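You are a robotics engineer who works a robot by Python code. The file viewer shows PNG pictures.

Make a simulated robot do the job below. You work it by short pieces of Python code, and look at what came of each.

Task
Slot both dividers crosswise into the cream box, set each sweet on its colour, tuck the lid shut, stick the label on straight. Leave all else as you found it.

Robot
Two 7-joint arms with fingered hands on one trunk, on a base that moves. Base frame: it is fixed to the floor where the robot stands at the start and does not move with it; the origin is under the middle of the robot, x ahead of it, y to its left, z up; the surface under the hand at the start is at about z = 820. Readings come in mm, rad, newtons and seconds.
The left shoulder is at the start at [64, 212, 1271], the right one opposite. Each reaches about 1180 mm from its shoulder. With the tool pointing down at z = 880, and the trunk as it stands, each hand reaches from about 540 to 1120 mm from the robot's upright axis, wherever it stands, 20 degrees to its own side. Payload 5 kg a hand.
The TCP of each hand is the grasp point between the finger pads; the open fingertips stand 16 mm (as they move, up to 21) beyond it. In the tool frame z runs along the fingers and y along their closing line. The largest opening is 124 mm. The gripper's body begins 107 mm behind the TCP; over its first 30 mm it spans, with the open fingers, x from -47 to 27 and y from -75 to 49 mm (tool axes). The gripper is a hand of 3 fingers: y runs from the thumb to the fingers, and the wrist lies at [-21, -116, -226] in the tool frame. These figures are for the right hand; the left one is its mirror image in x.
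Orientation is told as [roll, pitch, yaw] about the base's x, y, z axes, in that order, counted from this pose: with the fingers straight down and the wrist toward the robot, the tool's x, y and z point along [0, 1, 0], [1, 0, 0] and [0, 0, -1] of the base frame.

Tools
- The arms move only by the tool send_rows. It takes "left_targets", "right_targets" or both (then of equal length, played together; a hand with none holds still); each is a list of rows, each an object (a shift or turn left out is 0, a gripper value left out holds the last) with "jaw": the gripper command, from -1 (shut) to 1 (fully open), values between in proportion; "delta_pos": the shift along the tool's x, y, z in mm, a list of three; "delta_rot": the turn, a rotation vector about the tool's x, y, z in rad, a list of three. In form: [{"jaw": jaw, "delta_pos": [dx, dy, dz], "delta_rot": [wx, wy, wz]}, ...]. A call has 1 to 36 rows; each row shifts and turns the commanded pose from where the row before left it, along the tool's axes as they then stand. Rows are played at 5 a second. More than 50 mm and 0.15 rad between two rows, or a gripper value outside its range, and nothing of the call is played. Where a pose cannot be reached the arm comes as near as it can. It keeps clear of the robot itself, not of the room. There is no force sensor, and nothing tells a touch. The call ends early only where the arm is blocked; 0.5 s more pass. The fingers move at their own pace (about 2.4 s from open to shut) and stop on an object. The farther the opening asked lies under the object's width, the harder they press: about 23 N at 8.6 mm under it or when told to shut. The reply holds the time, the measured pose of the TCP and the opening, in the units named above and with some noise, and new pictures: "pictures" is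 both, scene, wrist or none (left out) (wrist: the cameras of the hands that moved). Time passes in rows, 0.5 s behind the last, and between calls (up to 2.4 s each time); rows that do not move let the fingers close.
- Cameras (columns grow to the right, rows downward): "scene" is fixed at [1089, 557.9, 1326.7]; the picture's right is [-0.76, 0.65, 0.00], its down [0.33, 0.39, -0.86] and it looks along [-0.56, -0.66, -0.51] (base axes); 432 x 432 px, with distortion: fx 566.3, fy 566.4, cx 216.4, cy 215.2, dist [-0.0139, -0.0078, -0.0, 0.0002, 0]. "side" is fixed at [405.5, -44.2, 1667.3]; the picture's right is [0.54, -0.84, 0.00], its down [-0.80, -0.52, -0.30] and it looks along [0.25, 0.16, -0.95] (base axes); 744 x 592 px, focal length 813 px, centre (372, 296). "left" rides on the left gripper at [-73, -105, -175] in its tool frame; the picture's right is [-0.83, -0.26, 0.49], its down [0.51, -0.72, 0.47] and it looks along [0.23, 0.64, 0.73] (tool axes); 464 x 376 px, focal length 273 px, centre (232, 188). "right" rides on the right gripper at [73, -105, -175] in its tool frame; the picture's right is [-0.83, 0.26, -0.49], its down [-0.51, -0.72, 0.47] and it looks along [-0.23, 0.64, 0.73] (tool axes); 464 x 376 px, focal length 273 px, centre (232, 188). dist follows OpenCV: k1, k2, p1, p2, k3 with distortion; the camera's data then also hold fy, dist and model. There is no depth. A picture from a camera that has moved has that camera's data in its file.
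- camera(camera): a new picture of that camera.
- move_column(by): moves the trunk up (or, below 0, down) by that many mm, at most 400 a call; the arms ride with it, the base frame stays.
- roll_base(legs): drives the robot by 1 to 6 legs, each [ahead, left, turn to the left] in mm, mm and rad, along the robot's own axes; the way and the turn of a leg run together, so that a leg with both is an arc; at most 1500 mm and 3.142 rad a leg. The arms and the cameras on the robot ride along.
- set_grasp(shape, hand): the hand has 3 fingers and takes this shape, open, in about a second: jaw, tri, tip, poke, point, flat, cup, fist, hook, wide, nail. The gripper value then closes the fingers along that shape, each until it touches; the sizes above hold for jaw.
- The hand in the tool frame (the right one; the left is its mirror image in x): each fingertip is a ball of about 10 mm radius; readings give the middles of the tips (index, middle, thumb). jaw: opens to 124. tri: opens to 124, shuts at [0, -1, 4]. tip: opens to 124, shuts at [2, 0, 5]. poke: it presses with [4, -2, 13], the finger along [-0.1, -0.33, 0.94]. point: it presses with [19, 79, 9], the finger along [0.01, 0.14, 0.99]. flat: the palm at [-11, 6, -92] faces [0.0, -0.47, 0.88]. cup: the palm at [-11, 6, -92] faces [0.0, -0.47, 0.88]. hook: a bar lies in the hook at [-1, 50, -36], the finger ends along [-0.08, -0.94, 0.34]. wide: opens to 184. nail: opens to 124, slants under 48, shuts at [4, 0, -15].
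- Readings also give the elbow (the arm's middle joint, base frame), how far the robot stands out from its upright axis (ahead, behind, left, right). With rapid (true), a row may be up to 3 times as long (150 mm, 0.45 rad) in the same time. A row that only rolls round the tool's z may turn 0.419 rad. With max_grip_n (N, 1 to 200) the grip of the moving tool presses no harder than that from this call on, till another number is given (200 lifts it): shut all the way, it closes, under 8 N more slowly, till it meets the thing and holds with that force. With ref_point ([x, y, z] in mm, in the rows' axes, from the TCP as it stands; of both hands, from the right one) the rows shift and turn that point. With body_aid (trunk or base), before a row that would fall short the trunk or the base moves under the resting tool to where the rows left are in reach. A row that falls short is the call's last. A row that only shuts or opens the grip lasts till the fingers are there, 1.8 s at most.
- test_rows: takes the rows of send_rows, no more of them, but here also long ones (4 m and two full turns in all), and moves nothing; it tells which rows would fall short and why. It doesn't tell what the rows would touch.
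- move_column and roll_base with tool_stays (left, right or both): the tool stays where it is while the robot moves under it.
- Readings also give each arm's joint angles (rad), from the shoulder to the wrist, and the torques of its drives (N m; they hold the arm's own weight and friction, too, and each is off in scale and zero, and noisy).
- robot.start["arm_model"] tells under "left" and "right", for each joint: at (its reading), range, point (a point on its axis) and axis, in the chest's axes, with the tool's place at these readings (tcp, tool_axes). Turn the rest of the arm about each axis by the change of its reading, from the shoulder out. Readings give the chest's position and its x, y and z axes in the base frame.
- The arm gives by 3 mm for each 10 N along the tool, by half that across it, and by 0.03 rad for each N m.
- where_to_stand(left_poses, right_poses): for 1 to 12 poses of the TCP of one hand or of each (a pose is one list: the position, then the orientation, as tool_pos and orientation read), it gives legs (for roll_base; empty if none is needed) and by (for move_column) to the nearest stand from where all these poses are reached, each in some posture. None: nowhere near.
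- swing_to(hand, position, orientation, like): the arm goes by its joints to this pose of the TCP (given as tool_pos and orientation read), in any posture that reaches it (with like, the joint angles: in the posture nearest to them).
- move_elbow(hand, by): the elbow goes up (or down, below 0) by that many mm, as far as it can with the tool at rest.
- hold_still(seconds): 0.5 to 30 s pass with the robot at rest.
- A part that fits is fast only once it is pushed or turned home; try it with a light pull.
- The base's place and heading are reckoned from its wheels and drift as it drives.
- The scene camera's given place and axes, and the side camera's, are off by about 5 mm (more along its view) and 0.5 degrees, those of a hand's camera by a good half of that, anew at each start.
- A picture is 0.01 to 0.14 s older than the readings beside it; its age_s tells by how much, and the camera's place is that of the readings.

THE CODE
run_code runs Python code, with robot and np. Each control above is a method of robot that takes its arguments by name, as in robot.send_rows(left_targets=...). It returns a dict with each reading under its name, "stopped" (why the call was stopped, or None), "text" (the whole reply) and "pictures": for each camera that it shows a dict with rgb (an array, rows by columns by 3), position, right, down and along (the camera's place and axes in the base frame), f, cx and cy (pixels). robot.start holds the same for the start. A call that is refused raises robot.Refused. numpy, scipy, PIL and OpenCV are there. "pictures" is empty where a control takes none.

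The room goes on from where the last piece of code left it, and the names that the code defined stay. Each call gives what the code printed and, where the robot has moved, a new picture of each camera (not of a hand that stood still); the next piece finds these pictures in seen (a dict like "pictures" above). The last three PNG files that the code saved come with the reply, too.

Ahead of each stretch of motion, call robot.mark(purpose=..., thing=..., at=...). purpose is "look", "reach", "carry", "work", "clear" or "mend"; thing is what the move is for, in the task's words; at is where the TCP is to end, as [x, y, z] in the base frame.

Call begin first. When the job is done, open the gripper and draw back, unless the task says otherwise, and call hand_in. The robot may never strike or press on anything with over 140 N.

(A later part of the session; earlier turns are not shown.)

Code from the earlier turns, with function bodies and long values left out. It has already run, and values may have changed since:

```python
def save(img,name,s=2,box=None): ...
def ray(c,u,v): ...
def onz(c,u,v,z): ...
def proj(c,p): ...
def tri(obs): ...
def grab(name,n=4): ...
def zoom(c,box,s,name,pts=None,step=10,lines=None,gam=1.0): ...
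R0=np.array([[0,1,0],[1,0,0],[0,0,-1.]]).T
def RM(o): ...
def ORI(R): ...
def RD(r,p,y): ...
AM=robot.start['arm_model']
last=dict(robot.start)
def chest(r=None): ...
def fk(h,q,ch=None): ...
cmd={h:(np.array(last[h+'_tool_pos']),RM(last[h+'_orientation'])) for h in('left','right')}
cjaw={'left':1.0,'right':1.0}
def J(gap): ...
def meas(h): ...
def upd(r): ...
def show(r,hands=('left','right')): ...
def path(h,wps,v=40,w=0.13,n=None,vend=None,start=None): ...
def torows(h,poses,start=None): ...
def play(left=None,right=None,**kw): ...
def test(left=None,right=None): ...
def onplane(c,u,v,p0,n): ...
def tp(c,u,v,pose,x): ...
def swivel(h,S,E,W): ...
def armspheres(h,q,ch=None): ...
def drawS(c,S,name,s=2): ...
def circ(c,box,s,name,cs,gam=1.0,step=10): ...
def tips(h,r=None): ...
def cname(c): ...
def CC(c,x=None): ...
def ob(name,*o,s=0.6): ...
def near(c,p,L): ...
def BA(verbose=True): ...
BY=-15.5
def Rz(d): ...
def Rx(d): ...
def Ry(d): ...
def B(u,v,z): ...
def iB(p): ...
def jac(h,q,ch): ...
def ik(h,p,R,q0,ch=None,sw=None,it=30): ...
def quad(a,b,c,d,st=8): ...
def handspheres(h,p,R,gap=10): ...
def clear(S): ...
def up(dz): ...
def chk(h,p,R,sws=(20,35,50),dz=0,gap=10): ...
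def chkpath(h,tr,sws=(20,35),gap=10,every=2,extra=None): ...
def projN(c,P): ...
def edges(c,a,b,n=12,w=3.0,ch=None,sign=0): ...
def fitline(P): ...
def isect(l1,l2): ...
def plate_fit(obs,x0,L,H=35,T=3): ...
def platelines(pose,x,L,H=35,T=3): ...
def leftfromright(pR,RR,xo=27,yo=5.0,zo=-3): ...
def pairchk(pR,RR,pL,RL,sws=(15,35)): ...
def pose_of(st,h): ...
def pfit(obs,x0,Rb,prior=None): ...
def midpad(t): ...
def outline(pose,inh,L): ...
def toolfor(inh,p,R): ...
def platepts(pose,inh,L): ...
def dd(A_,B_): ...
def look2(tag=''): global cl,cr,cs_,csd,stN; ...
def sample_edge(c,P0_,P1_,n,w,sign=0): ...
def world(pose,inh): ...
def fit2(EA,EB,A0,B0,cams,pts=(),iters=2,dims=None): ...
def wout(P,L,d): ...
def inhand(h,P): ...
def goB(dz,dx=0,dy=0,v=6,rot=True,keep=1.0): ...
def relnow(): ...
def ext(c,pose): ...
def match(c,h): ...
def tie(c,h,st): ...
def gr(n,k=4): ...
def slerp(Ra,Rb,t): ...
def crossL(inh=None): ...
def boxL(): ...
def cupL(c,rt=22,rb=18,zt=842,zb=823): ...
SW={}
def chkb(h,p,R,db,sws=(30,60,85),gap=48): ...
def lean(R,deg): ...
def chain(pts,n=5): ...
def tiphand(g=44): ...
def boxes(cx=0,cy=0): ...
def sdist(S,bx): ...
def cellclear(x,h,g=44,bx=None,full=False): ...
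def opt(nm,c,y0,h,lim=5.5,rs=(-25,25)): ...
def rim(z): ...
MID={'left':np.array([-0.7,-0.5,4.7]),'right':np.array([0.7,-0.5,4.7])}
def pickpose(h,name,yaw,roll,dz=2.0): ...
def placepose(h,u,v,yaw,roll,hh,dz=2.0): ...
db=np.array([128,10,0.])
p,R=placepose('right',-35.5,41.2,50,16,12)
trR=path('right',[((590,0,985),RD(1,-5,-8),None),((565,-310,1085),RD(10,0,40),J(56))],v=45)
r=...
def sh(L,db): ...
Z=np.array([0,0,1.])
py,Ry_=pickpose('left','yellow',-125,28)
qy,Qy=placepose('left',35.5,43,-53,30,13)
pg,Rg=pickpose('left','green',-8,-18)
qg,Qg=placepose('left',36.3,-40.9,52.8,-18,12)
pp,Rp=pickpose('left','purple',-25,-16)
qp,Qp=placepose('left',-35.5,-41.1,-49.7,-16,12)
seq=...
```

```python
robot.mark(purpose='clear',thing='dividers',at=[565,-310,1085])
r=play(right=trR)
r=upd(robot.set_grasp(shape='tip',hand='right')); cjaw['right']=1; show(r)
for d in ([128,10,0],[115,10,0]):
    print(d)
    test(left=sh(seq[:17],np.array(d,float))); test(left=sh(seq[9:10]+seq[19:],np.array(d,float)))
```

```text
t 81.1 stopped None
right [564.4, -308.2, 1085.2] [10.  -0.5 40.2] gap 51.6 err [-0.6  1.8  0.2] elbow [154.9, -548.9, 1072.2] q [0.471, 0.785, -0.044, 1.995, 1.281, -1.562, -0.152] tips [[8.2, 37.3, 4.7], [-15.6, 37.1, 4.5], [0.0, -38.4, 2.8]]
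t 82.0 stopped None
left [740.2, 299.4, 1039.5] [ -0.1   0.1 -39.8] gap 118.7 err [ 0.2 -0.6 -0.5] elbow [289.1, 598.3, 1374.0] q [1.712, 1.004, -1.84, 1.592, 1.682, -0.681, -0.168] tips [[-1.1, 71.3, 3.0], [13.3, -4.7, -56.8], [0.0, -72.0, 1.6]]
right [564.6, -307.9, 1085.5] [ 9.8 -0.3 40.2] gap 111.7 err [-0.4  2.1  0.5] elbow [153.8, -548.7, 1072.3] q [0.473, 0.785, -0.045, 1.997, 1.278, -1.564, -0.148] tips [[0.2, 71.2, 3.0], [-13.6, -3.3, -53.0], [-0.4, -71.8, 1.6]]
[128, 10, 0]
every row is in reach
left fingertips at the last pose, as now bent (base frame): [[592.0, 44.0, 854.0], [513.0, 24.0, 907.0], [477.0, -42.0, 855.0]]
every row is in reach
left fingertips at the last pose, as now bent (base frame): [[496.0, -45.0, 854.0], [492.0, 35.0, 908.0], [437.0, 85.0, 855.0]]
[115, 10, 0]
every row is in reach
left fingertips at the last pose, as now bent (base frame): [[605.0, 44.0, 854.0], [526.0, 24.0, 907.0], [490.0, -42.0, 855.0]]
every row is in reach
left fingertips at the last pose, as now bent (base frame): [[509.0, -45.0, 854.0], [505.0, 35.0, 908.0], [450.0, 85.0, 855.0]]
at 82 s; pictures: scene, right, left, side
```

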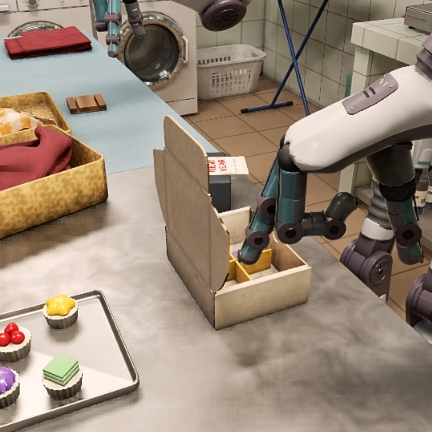

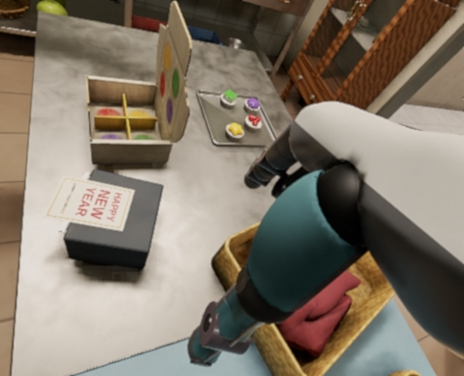

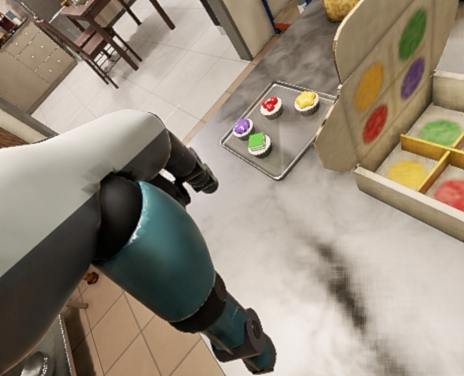

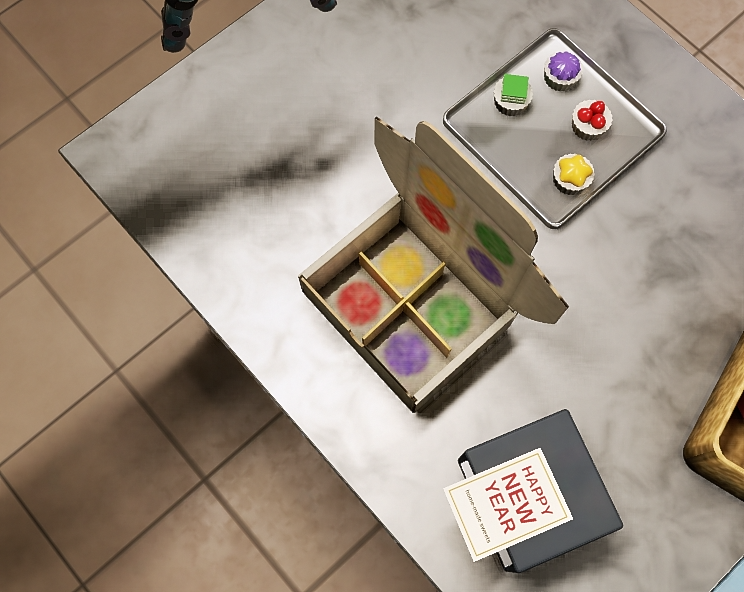

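```python
r=robot.test_rows(left_targets=[{'delta_pos':[0,0,0]}]); print({k:v for k,v in r.items() if k not in('pictures',)})
sA=grab('side',6); cA=grab('scene',6); lA=gr('left',6); rA=gr('right',6); stA=dict(last)
cross=[[B(0.4,-69.4,856.3),B(0.4,71.8,856.3)],[B(-59.6,1.2,856.3),B(60.4,1.2,856.3)]]
zoom(CC(sA),(285,180,535,420),4,'a.png',lines=boxL()+cross,step=20)
zoom(CC(rA),(30,0,290,280),3.5,'b.png',lines=boxL()+cross+sum([cupL(c) for c in SW.values()],[]),step=20)
zoom(CC(lA),(210,0,464,250),3.5,'c.png',lines=boxL()+cross+sum([cupL(c) for c in SW.values()],[]),step=20)
```

```text
{'stopped': None, 'text': 'every row is in reach\nleft fingertips at the last pose, as now bent (base frame): [[793.0, 254.0, 1038.0], [744.0, 313.0, 1098.0], [684.0, 346.0, 1038.0]]', 'every row is in reach': '', 'left fingertips at the last pose, as now bent (base frame)': [[793.0, 254.0, 1038.0], [744.0, 313.0, 1098.0], [684.0, 346.0, 1038.0]]}
at 82 s; pictures: scene, side, a.png, b.png, c.png
```

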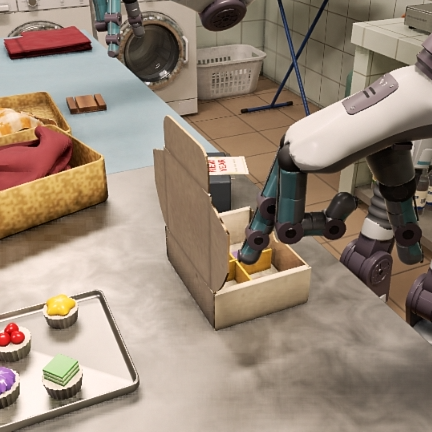

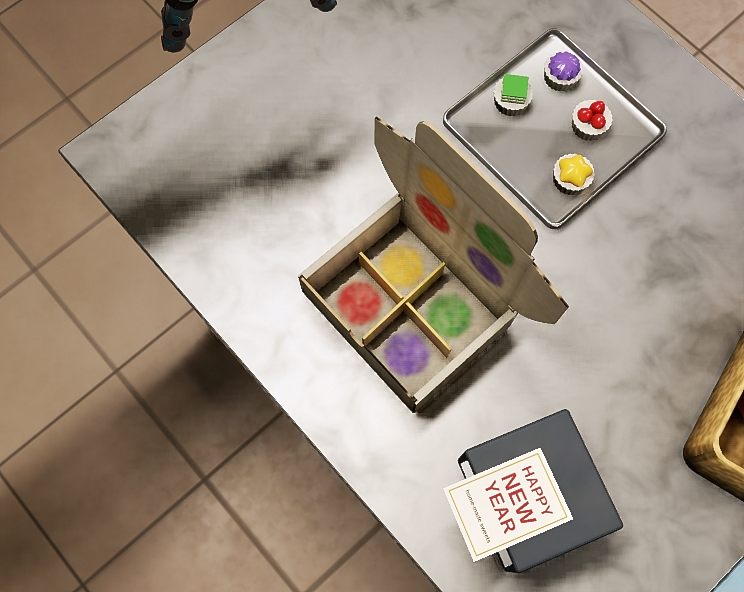

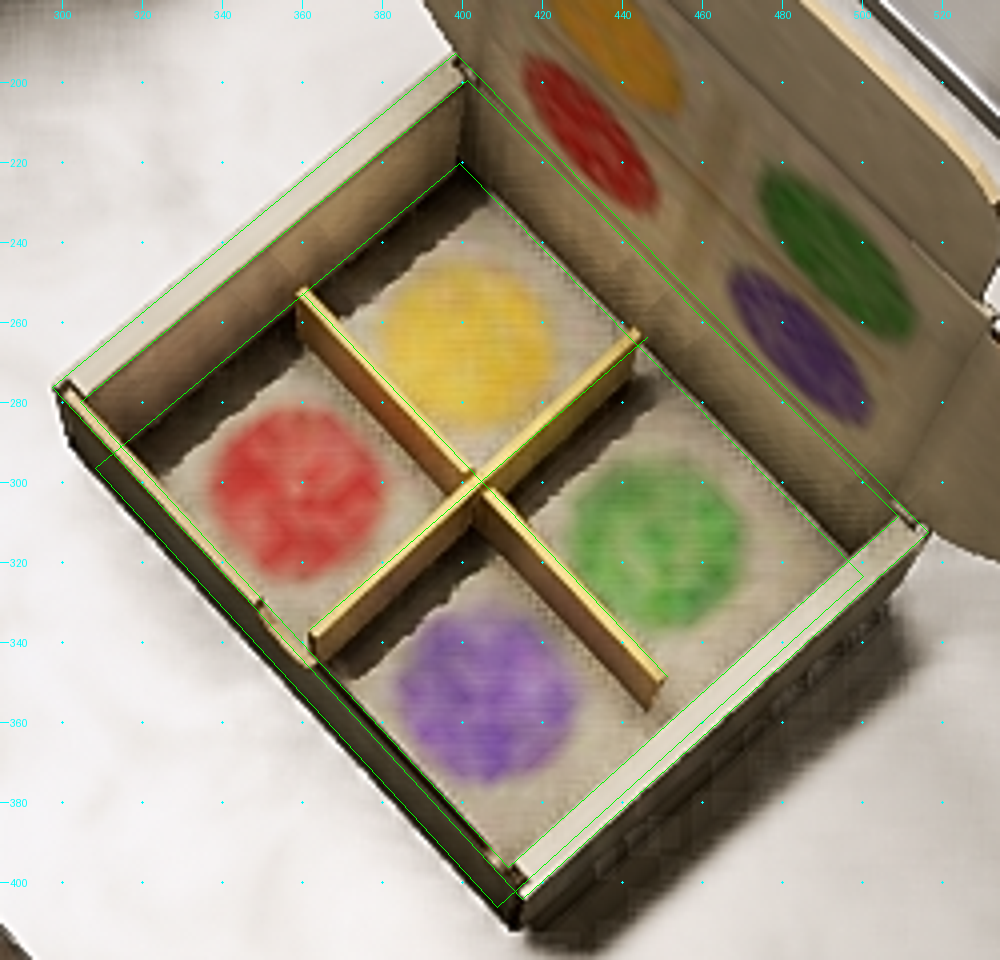

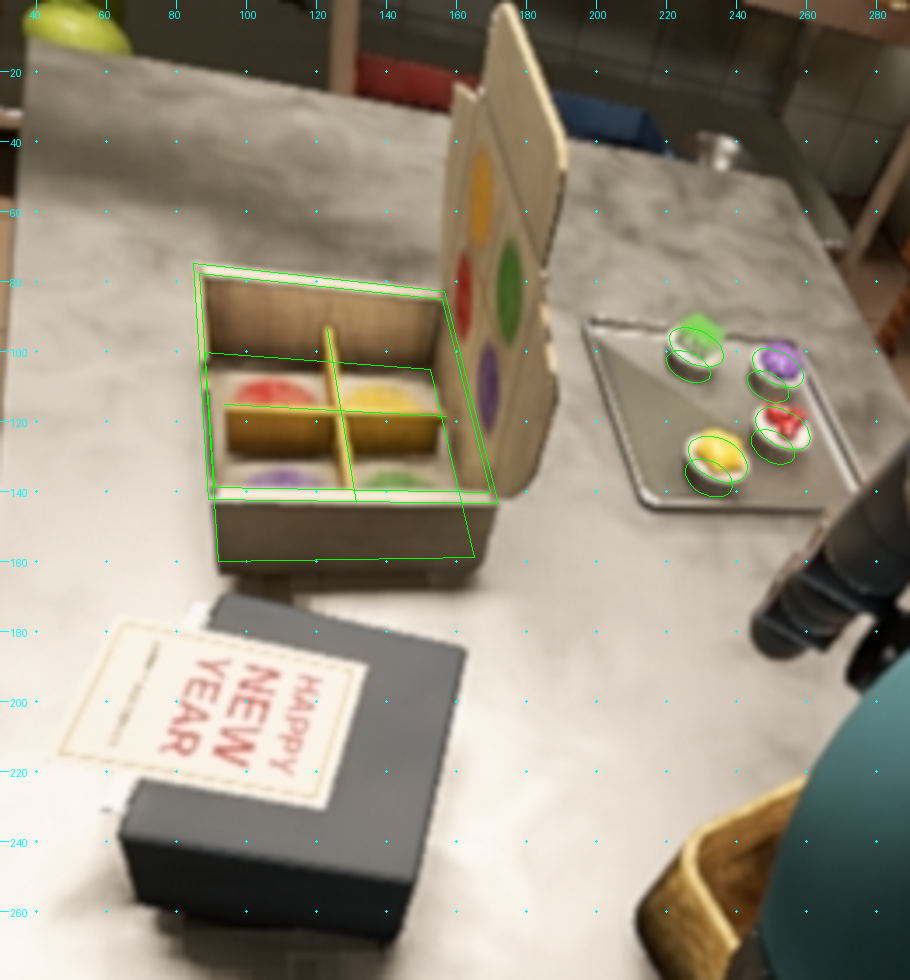

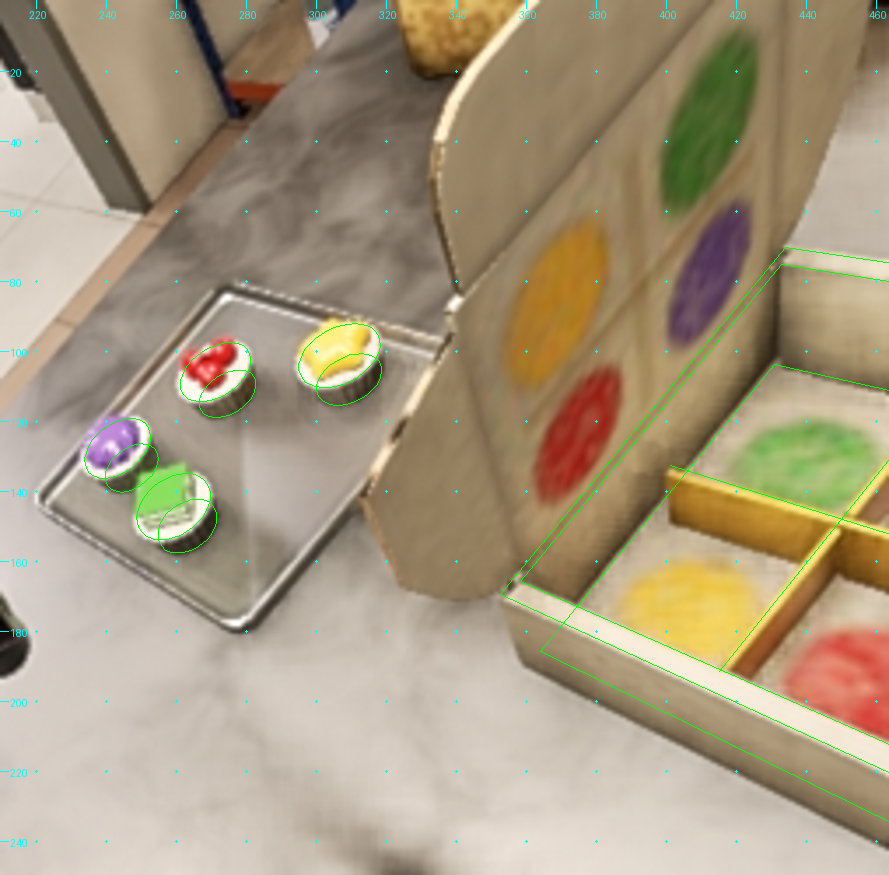

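```python
robot.mark(purpose='reach',thing='yellow sweet',at=[862,309,1040])
r=upd(robot.roll_base(legs=[[122,10,0]])); print(r['text'])
for h in('left','right'): cmd[h]=meas(h)
sB=grab('side',6); cB=grab('scene',6); lB=gr('left',6); rB=gr('right',6); stB=dict(last)
zoom(CC(rB),(0,0,260,280),3.5,'b.png',lines=boxL()+cross+sum([cupL(c) for c in SW.values()],[]),step=20)
zoom(CC(lB),(210,0,464,280),3.5,'c.png',lines=boxL()+cross+sum([cupL(c) for c in SW.values()],[]),step=20)
```

```text
t: 84.0
left_tool_pos: [862.6, 307.6, 1041.4]
left_orientation: [-0.001, 0.001, -0.695]
left_finger_gap: 118.7
left_shape: tip
left_fingertips: [[-1.1, 71.3, 3.0], [13.3, -4.7, -56.8], [0.0, -72.0, 1.6]]
left_joint angles: [1.712, 1.004, -1.84, 1.592, 1.682, -0.681, -0.168]
left_joint torques: [33.92, 1.98, 15.59, 1.28, 0.62, 1.46, -0.05]
left_elbow: [410.7, 605.8, 1377.4]
right_tool_pos: [685.6, -297.9, 1087.2]
right_orientation: [0.173, -0.006, 0.702]
right_finger_gap: 116.9
right_shape: tip
right_fingertips: [[0.1, 69.3, 3.0], [-12.5, -4.5, -55.0], [-0.4, -71.8, 1.6]]
right_joint angles: [0.475, 0.785, -0.047, 1.995, 1.279, -1.566, -0.147]
right_joint torques: [26.65, 19.5, 9.44, 5.62, 1.2, 1.46, 0.31]
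right_elbow: [276.4, -539.5, 1071.8]
trunk travel left (down, up): [-563.0, 0.0]
robot x, y, heading: [120.8, 7.7, 0.005]
stands out: [810.0, 260.0, 683.0, 642.0]
chest position: [104.1, 9.6, 1380.7]
chest axes: [[0.993, -0.0001, -0.1185], [0.0001, 1.0, 0.0], [0.1185, 0.0, 0.993]]
at 91 s; pictures: scene, right, left, side, b.png, c.png
```

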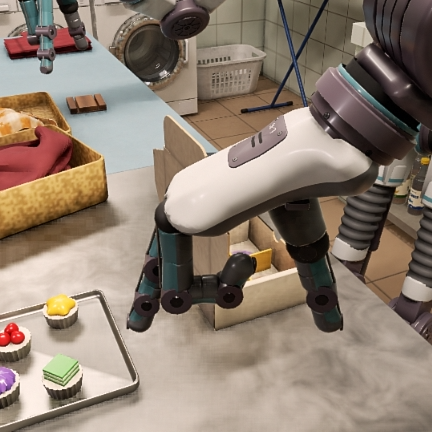

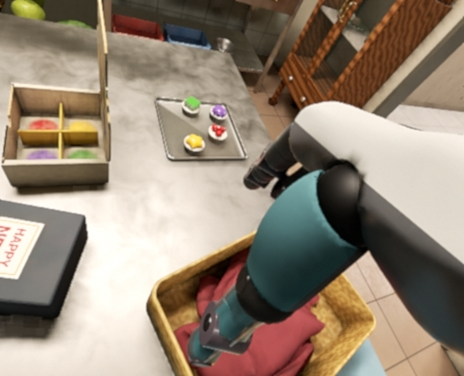

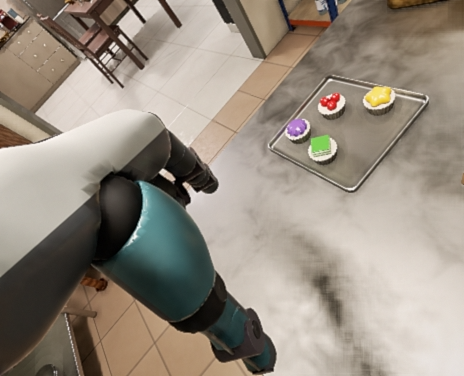

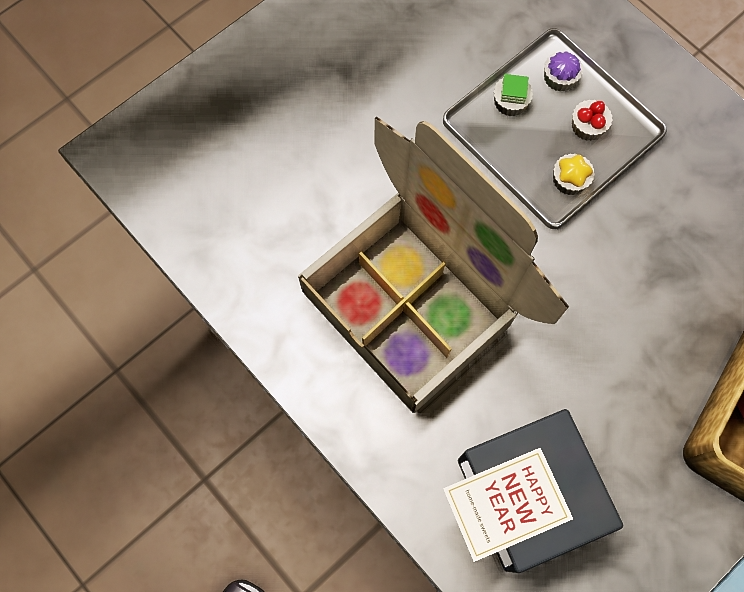

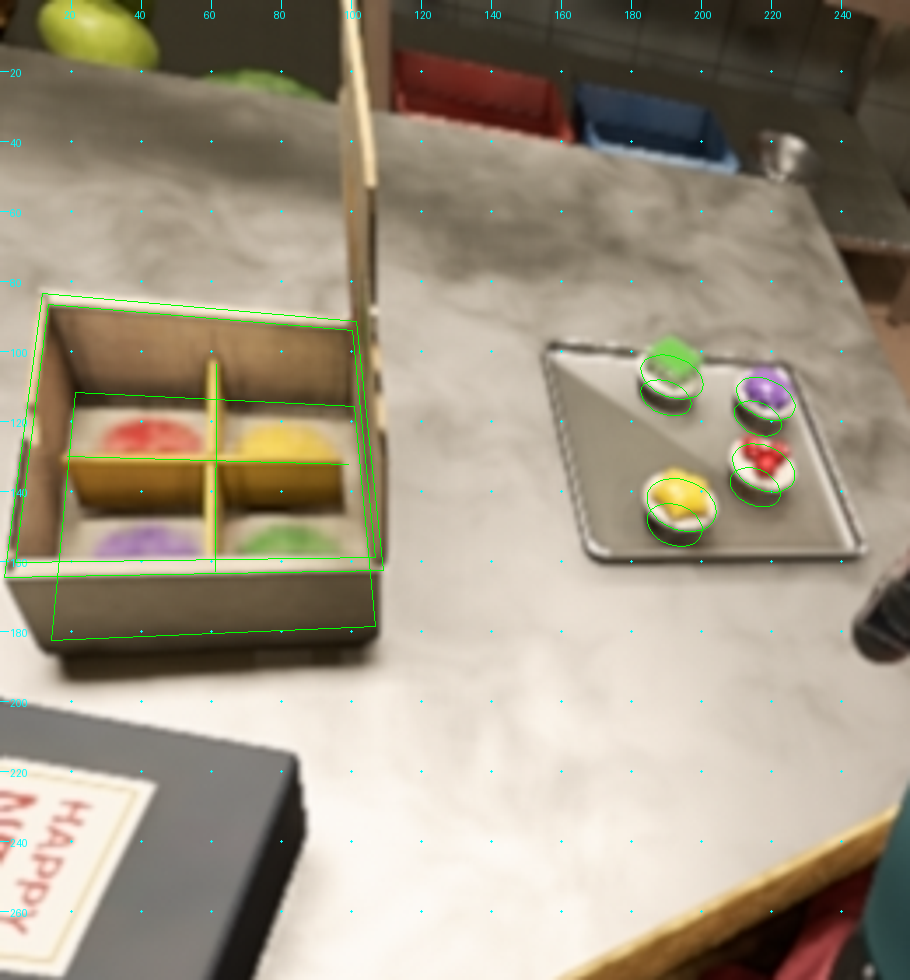

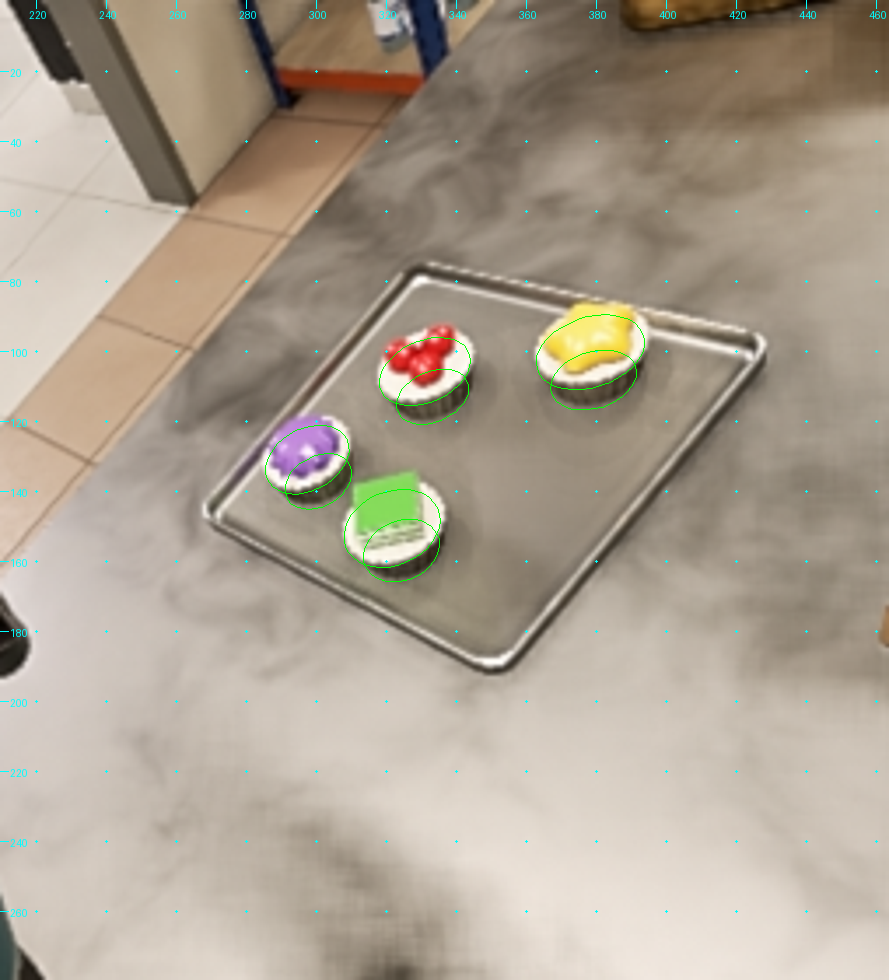

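```python
r=robot.camera(camera='left'); print(r.keys()); print(r['text'])
for h in('left','right'):
    P=[];A=[]
    for i in range(8):
        c=robot.camera(camera=h)['pictures'][h]; P.append(c['position']); A.append(np.r_[c['along'],c['right']])
    c0={'left':lB,'right':rB}[h]
    print(h,np.mean(P,0),np.std(P,0),c0['position'],np.round(np.mean(A,0),4).tolist(),np.round(np.r_[c0['along'],c0['right']],4).tolist())
```

```text
dict_keys(['stopped', 'text', 'taken', 'pictures'])
taken
left [ 734.5  319.3 1214.4] [0. 0. 0.] [ 735.5  318.8 1216.6] [0.6387, -0.2321, -0.7336, -0.7336, -0.4713, -0.4896] [0.639, -0.2318, -0.7334, -0.7335, -0.4706, -0.4904]
right [ 578.8 -337.2 1269.8] [0. 0. 0.] [ 577.6 -334.5 1271.5] [0.558, 0.3381, -0.7578, 0.7816, -0.5209, 0.3431] [0.5593, 0.3386, -0.7567, 0.7811, -0.521, 0.3442]
at 98 s; pictures: none, as the robot has not moved
```

```python
r=upd(robot.hold_still(seconds=0.5)); show(r); print(r['robot x, y, heading'],r['chest position'],r['chest axes'])
lB=gr('left',6); rB=gr('right',6); stB=dict(last)
def blob(c,p,kind,rad=16):
    u,v=proj(CC(c),p); img=c['rgb'].astype(float); yy,xx=np.mgrid[:img.shape[0],:img.shape[1]]
    R_,G_,B_=img[...,0],img[...,1],img[...,2]
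    s={'red':R_-np.maximum(G_,B_),'green':G_-np.maximum(R_,B_),'yellow':np.minimum(R_,G_)-B_,'purple':np.minimum(R_,B_)-G_+0.5*(B_-G_)}[kind]
    m=(np.hypot(xx-u,yy-v)<rad); th=np.percentile(s[m],95); lo=np.percentile(s[m],15)
    w=np.clip((s-lo)/(th-lo)*4-1.5,0,1)*m
    return (w*xx).sum()/w.sum(),(w*yy).sum()/w.sum()
TOPP={}
for k in SW:
    p0=np.r_[SW[k][:2],850]
    o=[(CC(c),*blob(c,p0,k,rad)) for c,rad in((sA,24),(cA,26),(lA,14),(rA,11))]
    p,e=tri(o); TOPP[k]=p; print(k,p,e)
    for nm,c,rad in(('lA',lA,14),('lB',lB,18),('rA',rA,11),('rB',rB,12)):
        print('   ',nm,onz(CC(c),*blob(c,p,k,rad),p[2])-p)
zoom(CC(rB),(0,0,260,280),3.5,'b.png',lines=boxL()+cross+sum([cupL(c) for c in SW.values()],[]),step=20)
zoom(CC(lB),(240,50,464,220),4,'c.png',lines=boxL()+cross+sum([cupL(c) for c in SW.values()],[]),step=20)
```

```text
t 100.7 stopped None
left [862.6, 308.4, 1040.1] [ -0.1   0.1 -39.8] gap 118.7 err [ 0.   0.8 -1.3] elbow [410.7, 605.8, 1377.4] q [1.712, 1.004, -1.84, 1.592, 1.682, -0.681, -0.168] tips [[-1.1, 71.3, 3.0], [13.3, -4.7, -56.8], [0.0, -72.0, 1.6]]
right [686.5, -298.6, 1084.7] [10.  -0.3 40.2] gap 116.9 err [ 0.9 -0.7 -2.5] elbow [276.4, -539.5, 1071.8] q [0.475, 0.785, -0.047, 1.995, 1.279, -1.566, -0.147] tips [[0.1, 69.3, 3.0], [-12.5, -4.5, -55.0], [-0.4, -71.8, 1.6]]
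[120.8, 7.7, 0.005] [105.8, 8.6, 1380.5] [[0.9929, -0.0001, -0.1191], [0.0001, 1.0, 0.0], [0.1191, 0.0, 0.9929]]
green [927.   92.1 855.1] [0.7, 2.1, 1.8, 0.8]
    lA [ 1.1 -2.1  0. ]
    lB [-0.4 -4.4  0. ]
    rA [0.1 1.  0. ]
    rB [-0.7  0.9  0. ]
yellow [874.2 -16.  847.9] [0.5, 0.7, 0.6, 0.8]
    lA [-0.4 -0.4  0. ]
    lB [-0.9 -2.3  0. ]
    rA [0.4 1.1 0. ]
    rB [-0.7  0.7  0. ]
red [946.1  -0.4 850.2] [0.9, 0.5, 0.2, 1.0]
    lA [-0.  -0.2  0. ]
    lB [ 0.1 -1.9  0. ]
    rA [-0.2  1.1  0. ]
    rB [-1.6  0.2  0. ]
purple [983.3  59.1 849.6] [2.6, 5.7, 1.5, 2.5]
    lA [1.8 0.3 0. ]
    lB [ 2.  -1.7  0. ]
    rA [ 2.4 -1.2  0. ]
    rB [ 1.4 -1.1  0. ]
at 104 s; pictures: scene, side, b.png, c.png
```

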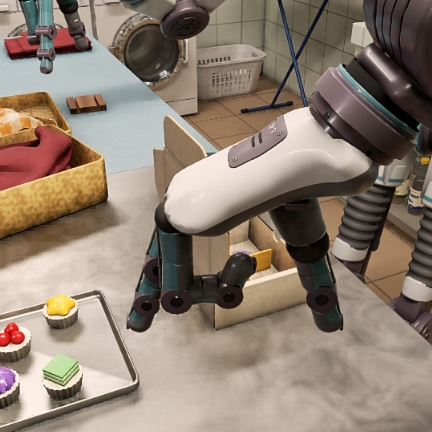

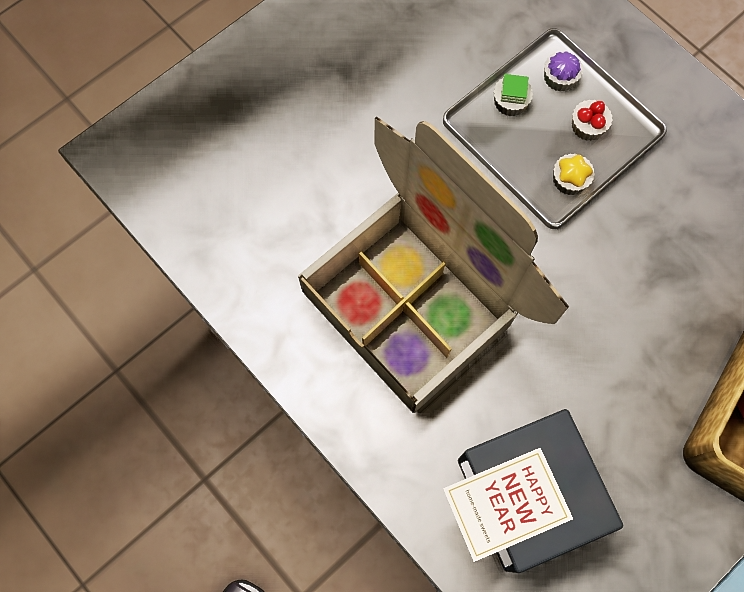

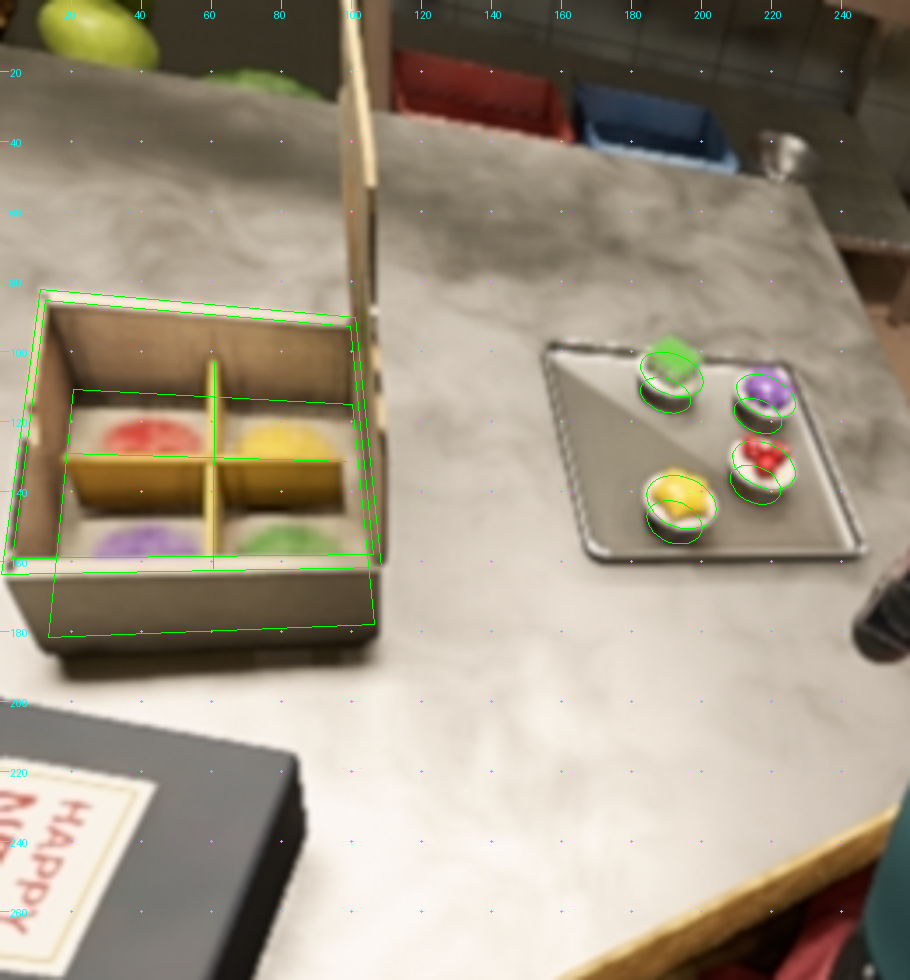

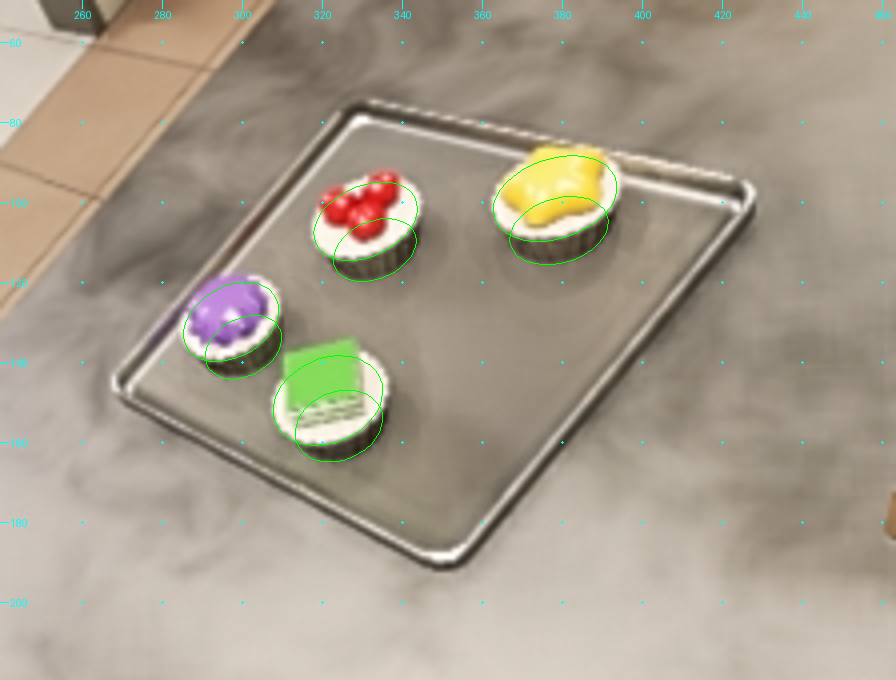

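```python
OFF=np.array([-0.7,-1.1,0])
for h in('left','right'): cmd[h]=meas(h)
for yw,ro in((-115,28),(-120,28),(-125,28),(-130,28),(-120,24)):
    py,Ry_=pickpose('left','yellow',yw,ro,1.8); py=py+OFF
    tr=path('left',[((895,110,960),Rz(-100)@Rx(20)@R0,J(60)),(py+[2,8,42],Ry_,J(56)),(py,Ry_,J(56))],v=45)
    print(yw,ro,len(tr)); chkpath('left',tr,sws=(50,65,80),gap=56)
PP=fk('left',np.array(last['left_joint angles']))[2]; print('swivel now',np.rad2deg(swivel('left',PP[1],PP[3],PP[5])))
```

```text
-115 28 15
left sw 50 arm {'lid': 3} e 0.0
left sw 65 arm {'lid': 20} e 0.0
left sw 80 arm {'lid': 33} e 0.0
left hand {'table': 11, 'lid': 24}
-120 28 15
left sw 50 arm {'lid': 3} e 0.0
left sw 65 arm {'lid': 24} e 0.0
left sw 80 arm {'lid': 38} e 0.0
left hand {'table': 10, 'lid': 36}
-125 28 17
left sw 50 arm {'lid': 2} e 0.0
left sw 65 arm {'lid': 23} e 0.0
left sw 80 arm {'lid': 42} e 0.0
left hand {'table': 8, 'lid': 50}
-130 28 17
left sw 50 arm {'lid': 2} e 0.0
left sw 65 arm {'lid': 23} e 0.0
left sw 80 arm {'lid': 43} e 0.0
left hand {'table': 7}
-120 24 15
left sw 50 arm {'lid': 1} e 0.0
left sw 65 arm {'lid': 23} e 0.0
left sw 80 arm {'lid': 38} e 0.0
left hand {'table': 10, 'lid': 45}
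swivel now 100.98800700177237
at 104 s; pictures: none, as the robot has not moved
```

```python
py,Ry_=pickpose('left','yellow',-122,28,1.8); py=py+OFF
tr=path('left',[((895,110,965),Rz(-100)@Rx(20)@R0,J(62)),(py+[0,0,40],Ry_,J(56))],v=45)
robot.mark(purpose='reach',thing='yellow sweet',at=[float(x) for x in py])
r=play(left=tr,max_grip_n=5)
def sw_now(h):
    PP=fk(h,np.array(last[h+'_joint angles']))[2]; return round(float(np.rad2deg(swivel(h,PP[1],PP[3],PP[5]))))
print('swivel',sw_now('left'),clear(armspheres('left',np.array(last['left_joint angles']))))
l1=gr('left',4); s1=grab('side',4); c1=grab('scene',4)
def cups(off=0): return sum([cupL(c+off,22.7,19.5) for c in SW.values()],[])
T=tips('left'); print(T)
zoom(CC(l1),(100,60,360,300),3.5,'a.png',lines=cups(OFF)+[[t,t-[0,0,40]] for t in (T[0],T[2])],pts=T,step=20)
zoom(CC(c1),(0,200,200,432),4,'b.png',lines=cups()+[[t-OFF,t-OFF-[0,0,40]] for t in (T[0],T[2])],pts=[t-OFF for t in T],step=20)
```

```text
t 108.1 stopped None
left [871.6, -17.7, 883.9] [  28.    0. -122.] gap 55.9 err [-0.2 -0.5 -1.1] elbow [535.1, 404.2, 1210.3] q [1.3, 0.468, -1.536, 1.227, 2.014, -0.848, -1.868] tips [[0.0, 36.8, 5.3], [13.3, -4.7, -56.8], [-0.8, -38.2, 3.1]]
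swivel 86 {'table': 188, 'disp': 316, 'lid': 58, 'walls': 177, 'basket': 327, 'basket2': 627}
[array([854.2, -50.2, 879.2]), array([861.5,  -5.8, 940.3]), array([892.5,  14.3, 880.8])]
at 112 s; pictures: scene, left, side, a.png, b.png
```

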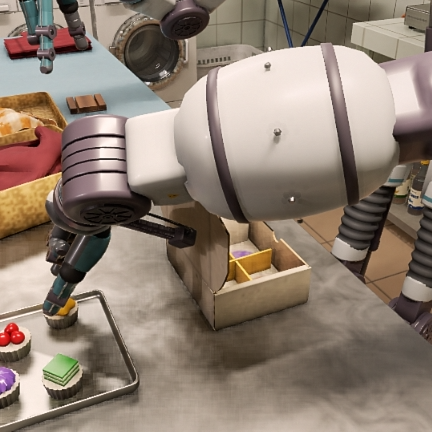

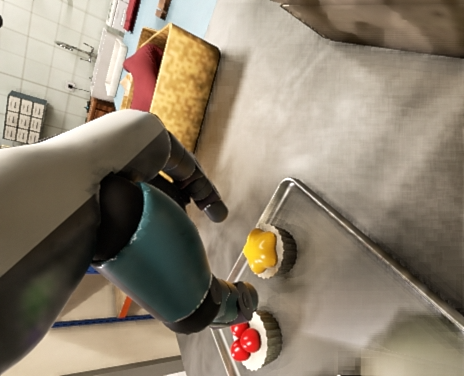

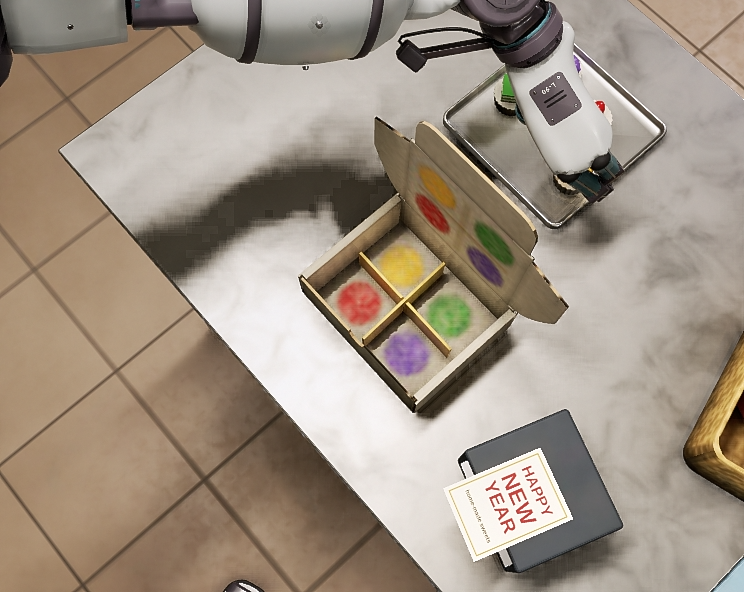

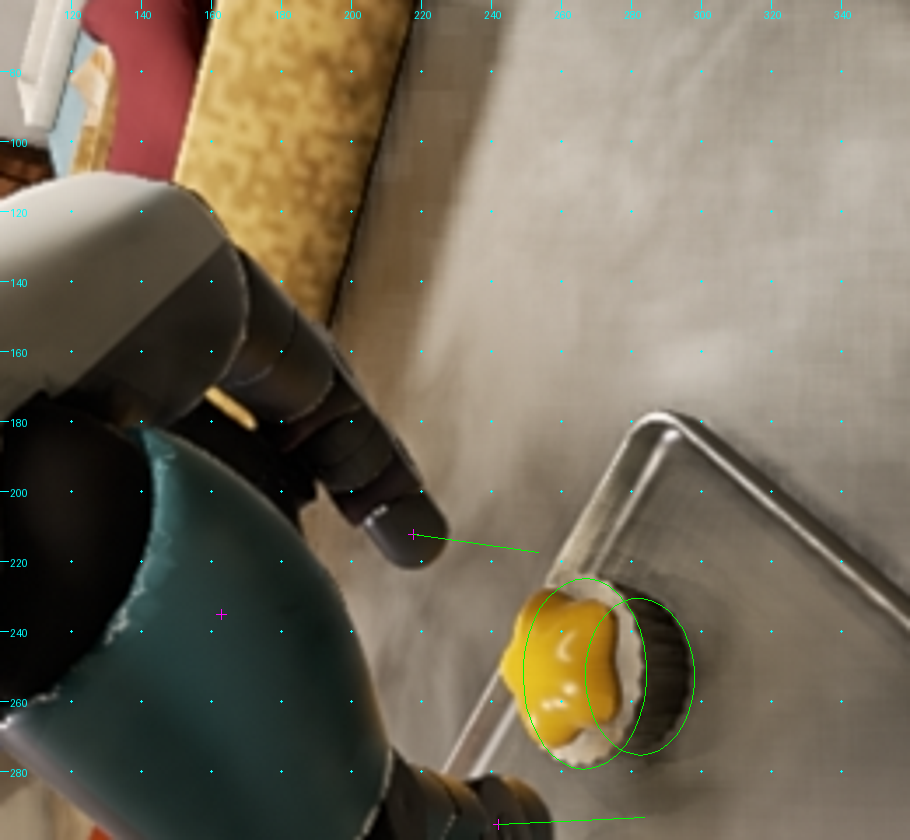

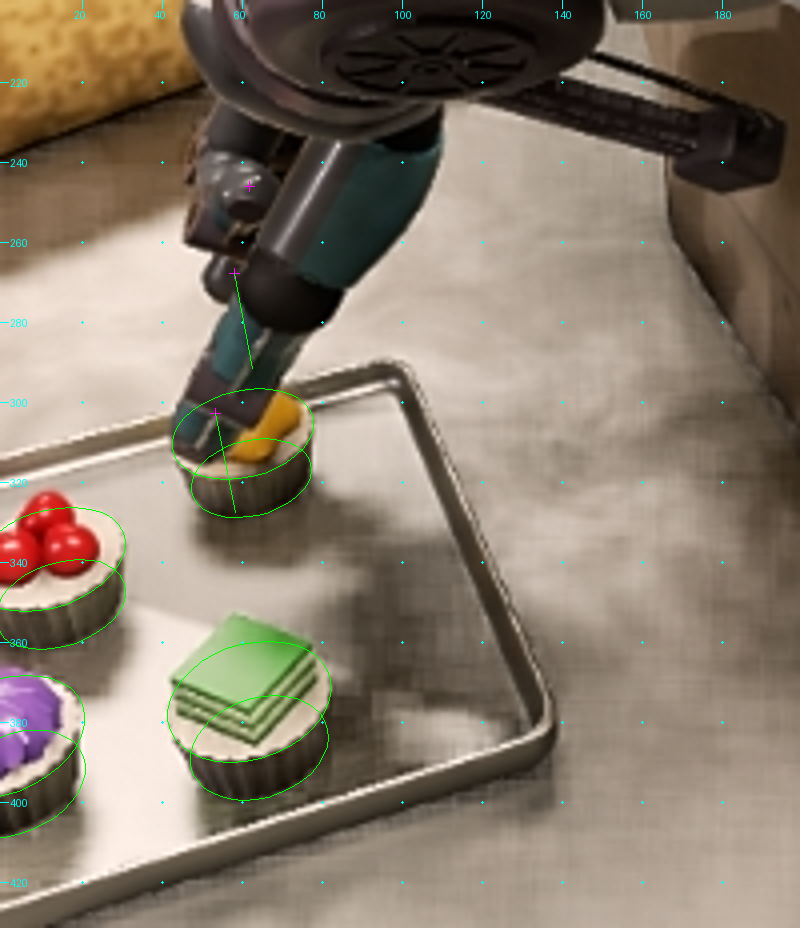

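```python
tr=path('left',[(py+[-0.2,-0.2,0.6],Ry_,J(55))],v=14)
r=play(left=tr); print(tips('left'))
p,R=cmd['left']
r=play(left=[(p,R,J(30))]*3,max_grip_n=5); print(tips('left'))
l1=gr('left',3); c1=grab('scene',3)
zoom(CC(l1),(150,150,330,330),5,'a.png',lines=cups(OFF),pts=tips('left'),step=20)
zoom(CC(c1),(0,240,140,380),6,'b.png',lines=cups(),pts=[t-OFF for t in tips('left')],step=20)
```

```text
t 115.3 stopped None
left [872.0, -18.1, 846.6] [  28.    -0.1 -121.9] gap 55.8 err [ 0.4 -0.7  1. ] elbow [532.9, 393.8, 1188.6] q [1.253, 0.442, -1.532, 1.166, 2.025, -0.836, -1.929] tips [[0.0, 36.8, 5.3], [13.3, -4.7, -56.8], [-0.8, -38.2, 3.1]]
[array([854.6, -50.7, 842. ]), array([861.9,  -6.1, 903. ]), array([892.8,  13.9, 843.4])]
t 117.0 stopped None
left [871.7, -18.5, 846.8] [  28.1   -0.3 -121.9] gap 45.1 err [ 0.1 -1.1  1.2] elbow [532.9, 393.8, 1188.6] q [1.253, 0.442, -1.531, 1.166, 2.026, -0.838, -1.93] tips [[-0.6, 30.4, 4.6], [13.2, -5.2, -66.6], [0.3, -30.0, 2.5]]
[array([857. , -45.2, 842.6]), array([857.9,  -3.3, 911.7]), array([888.8,   6.2, 844.6])]
at 119 s; pictures: scene, left, side, a.png, b.png
```

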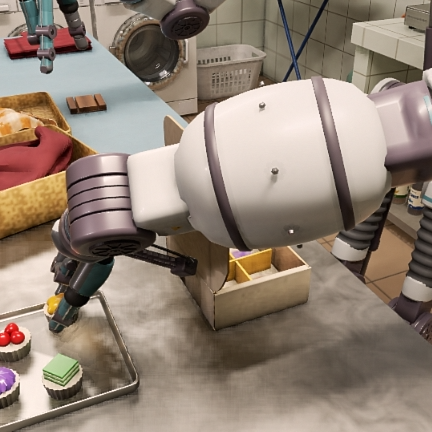

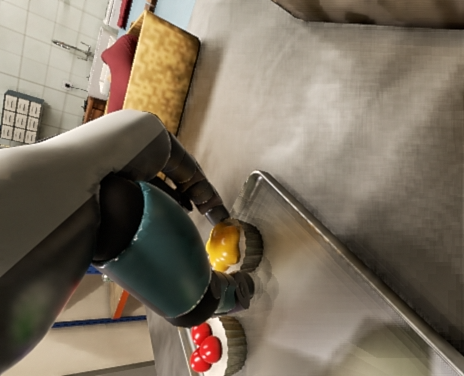

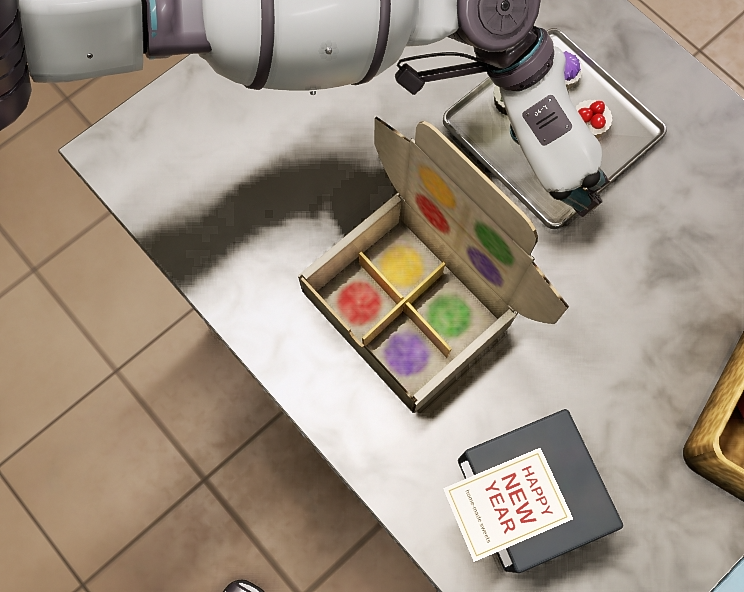

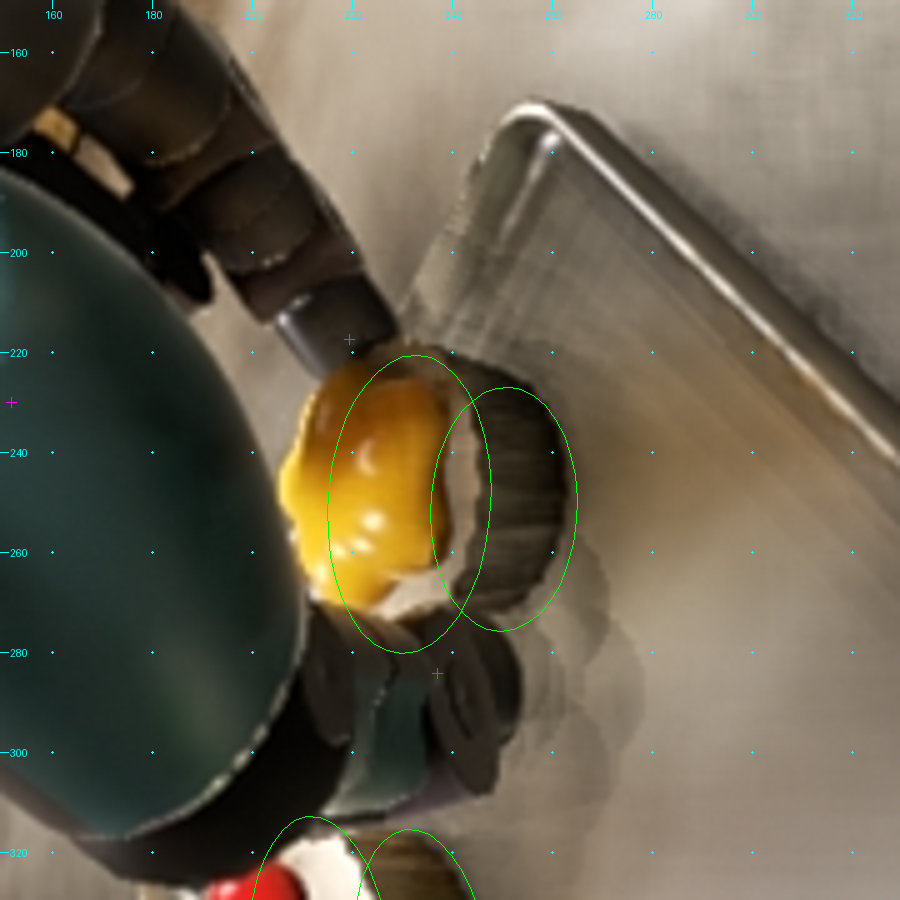

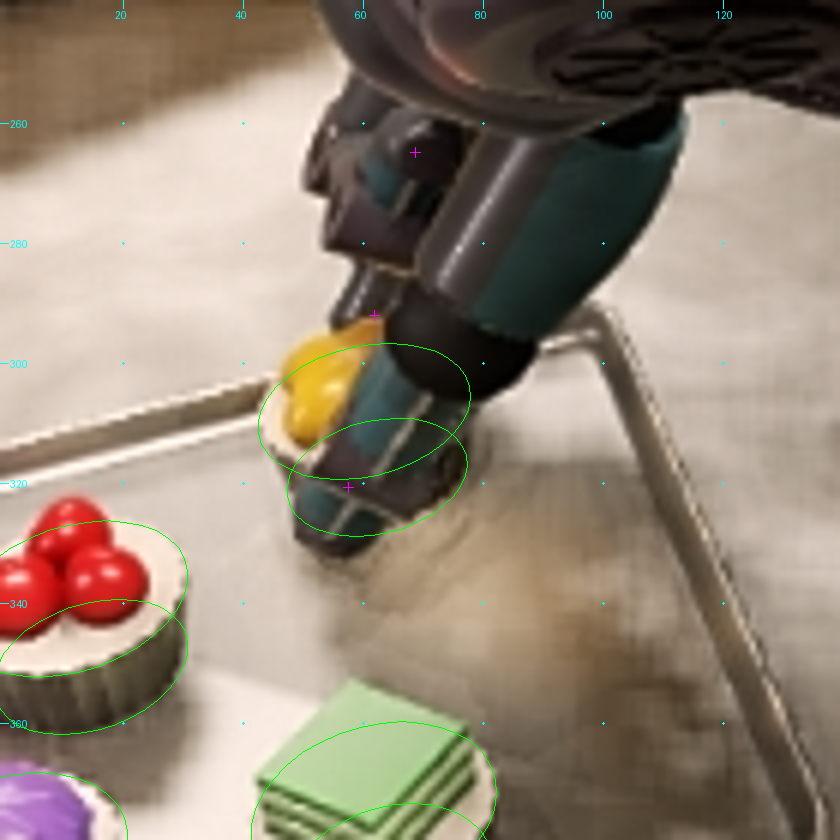

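```python
qy,Qy=placepose('left',35.5,43,-53,30,13); qy=qy+OFF
robot.mark(purpose='carry',thing='yellow sweet',at=[float(x) for x in qy])
p,R=cmd['left']
tr=path('left',[(p+[0,0,14],R,None,8),(p+[2,6,55],R,None,20)])
r=play(left=tr); print(tips('left'))
l2=gr('left',3); c2=grab('scene',3)
T=tips('left'); m=(T[0]+T[2])/2
def held(m,dz=-1.3): return cupL(m,22.7,19.5,m[2]+dz,m[2]+dz-19.3)
zoom(CC(l2),(150,150,330,330),5,'a.png',lines=held(m),pts=T,step=20)
zoom(CC(c2),(0,220,140,360),6,'b.png',lines=held(m-OFF),pts=[t-OFF for t in T],step=20)
```

```text
t 121.0 stopped None
left [872.9, -11.7, 900.0] [  28.     0.1 -121.9] gap 44.4 err [-0.7 -0.3 -0.6] elbow [535.5, 410.7, 1219.0] q [1.314, 0.485, -1.531, 1.248, 2.016, -0.862, -1.852] tips [[-0.6, 30.4, 4.6], [12.4, -3.8, -69.4], [0.1, -31.0, 3.2]]
[array([858.2, -38.4, 895.6]), array([856.6,   2.9, 967.1]), array([890.6,  13.8, 897.3])]
at 123 s; pictures: scene, left, side, a.png, b.png
```

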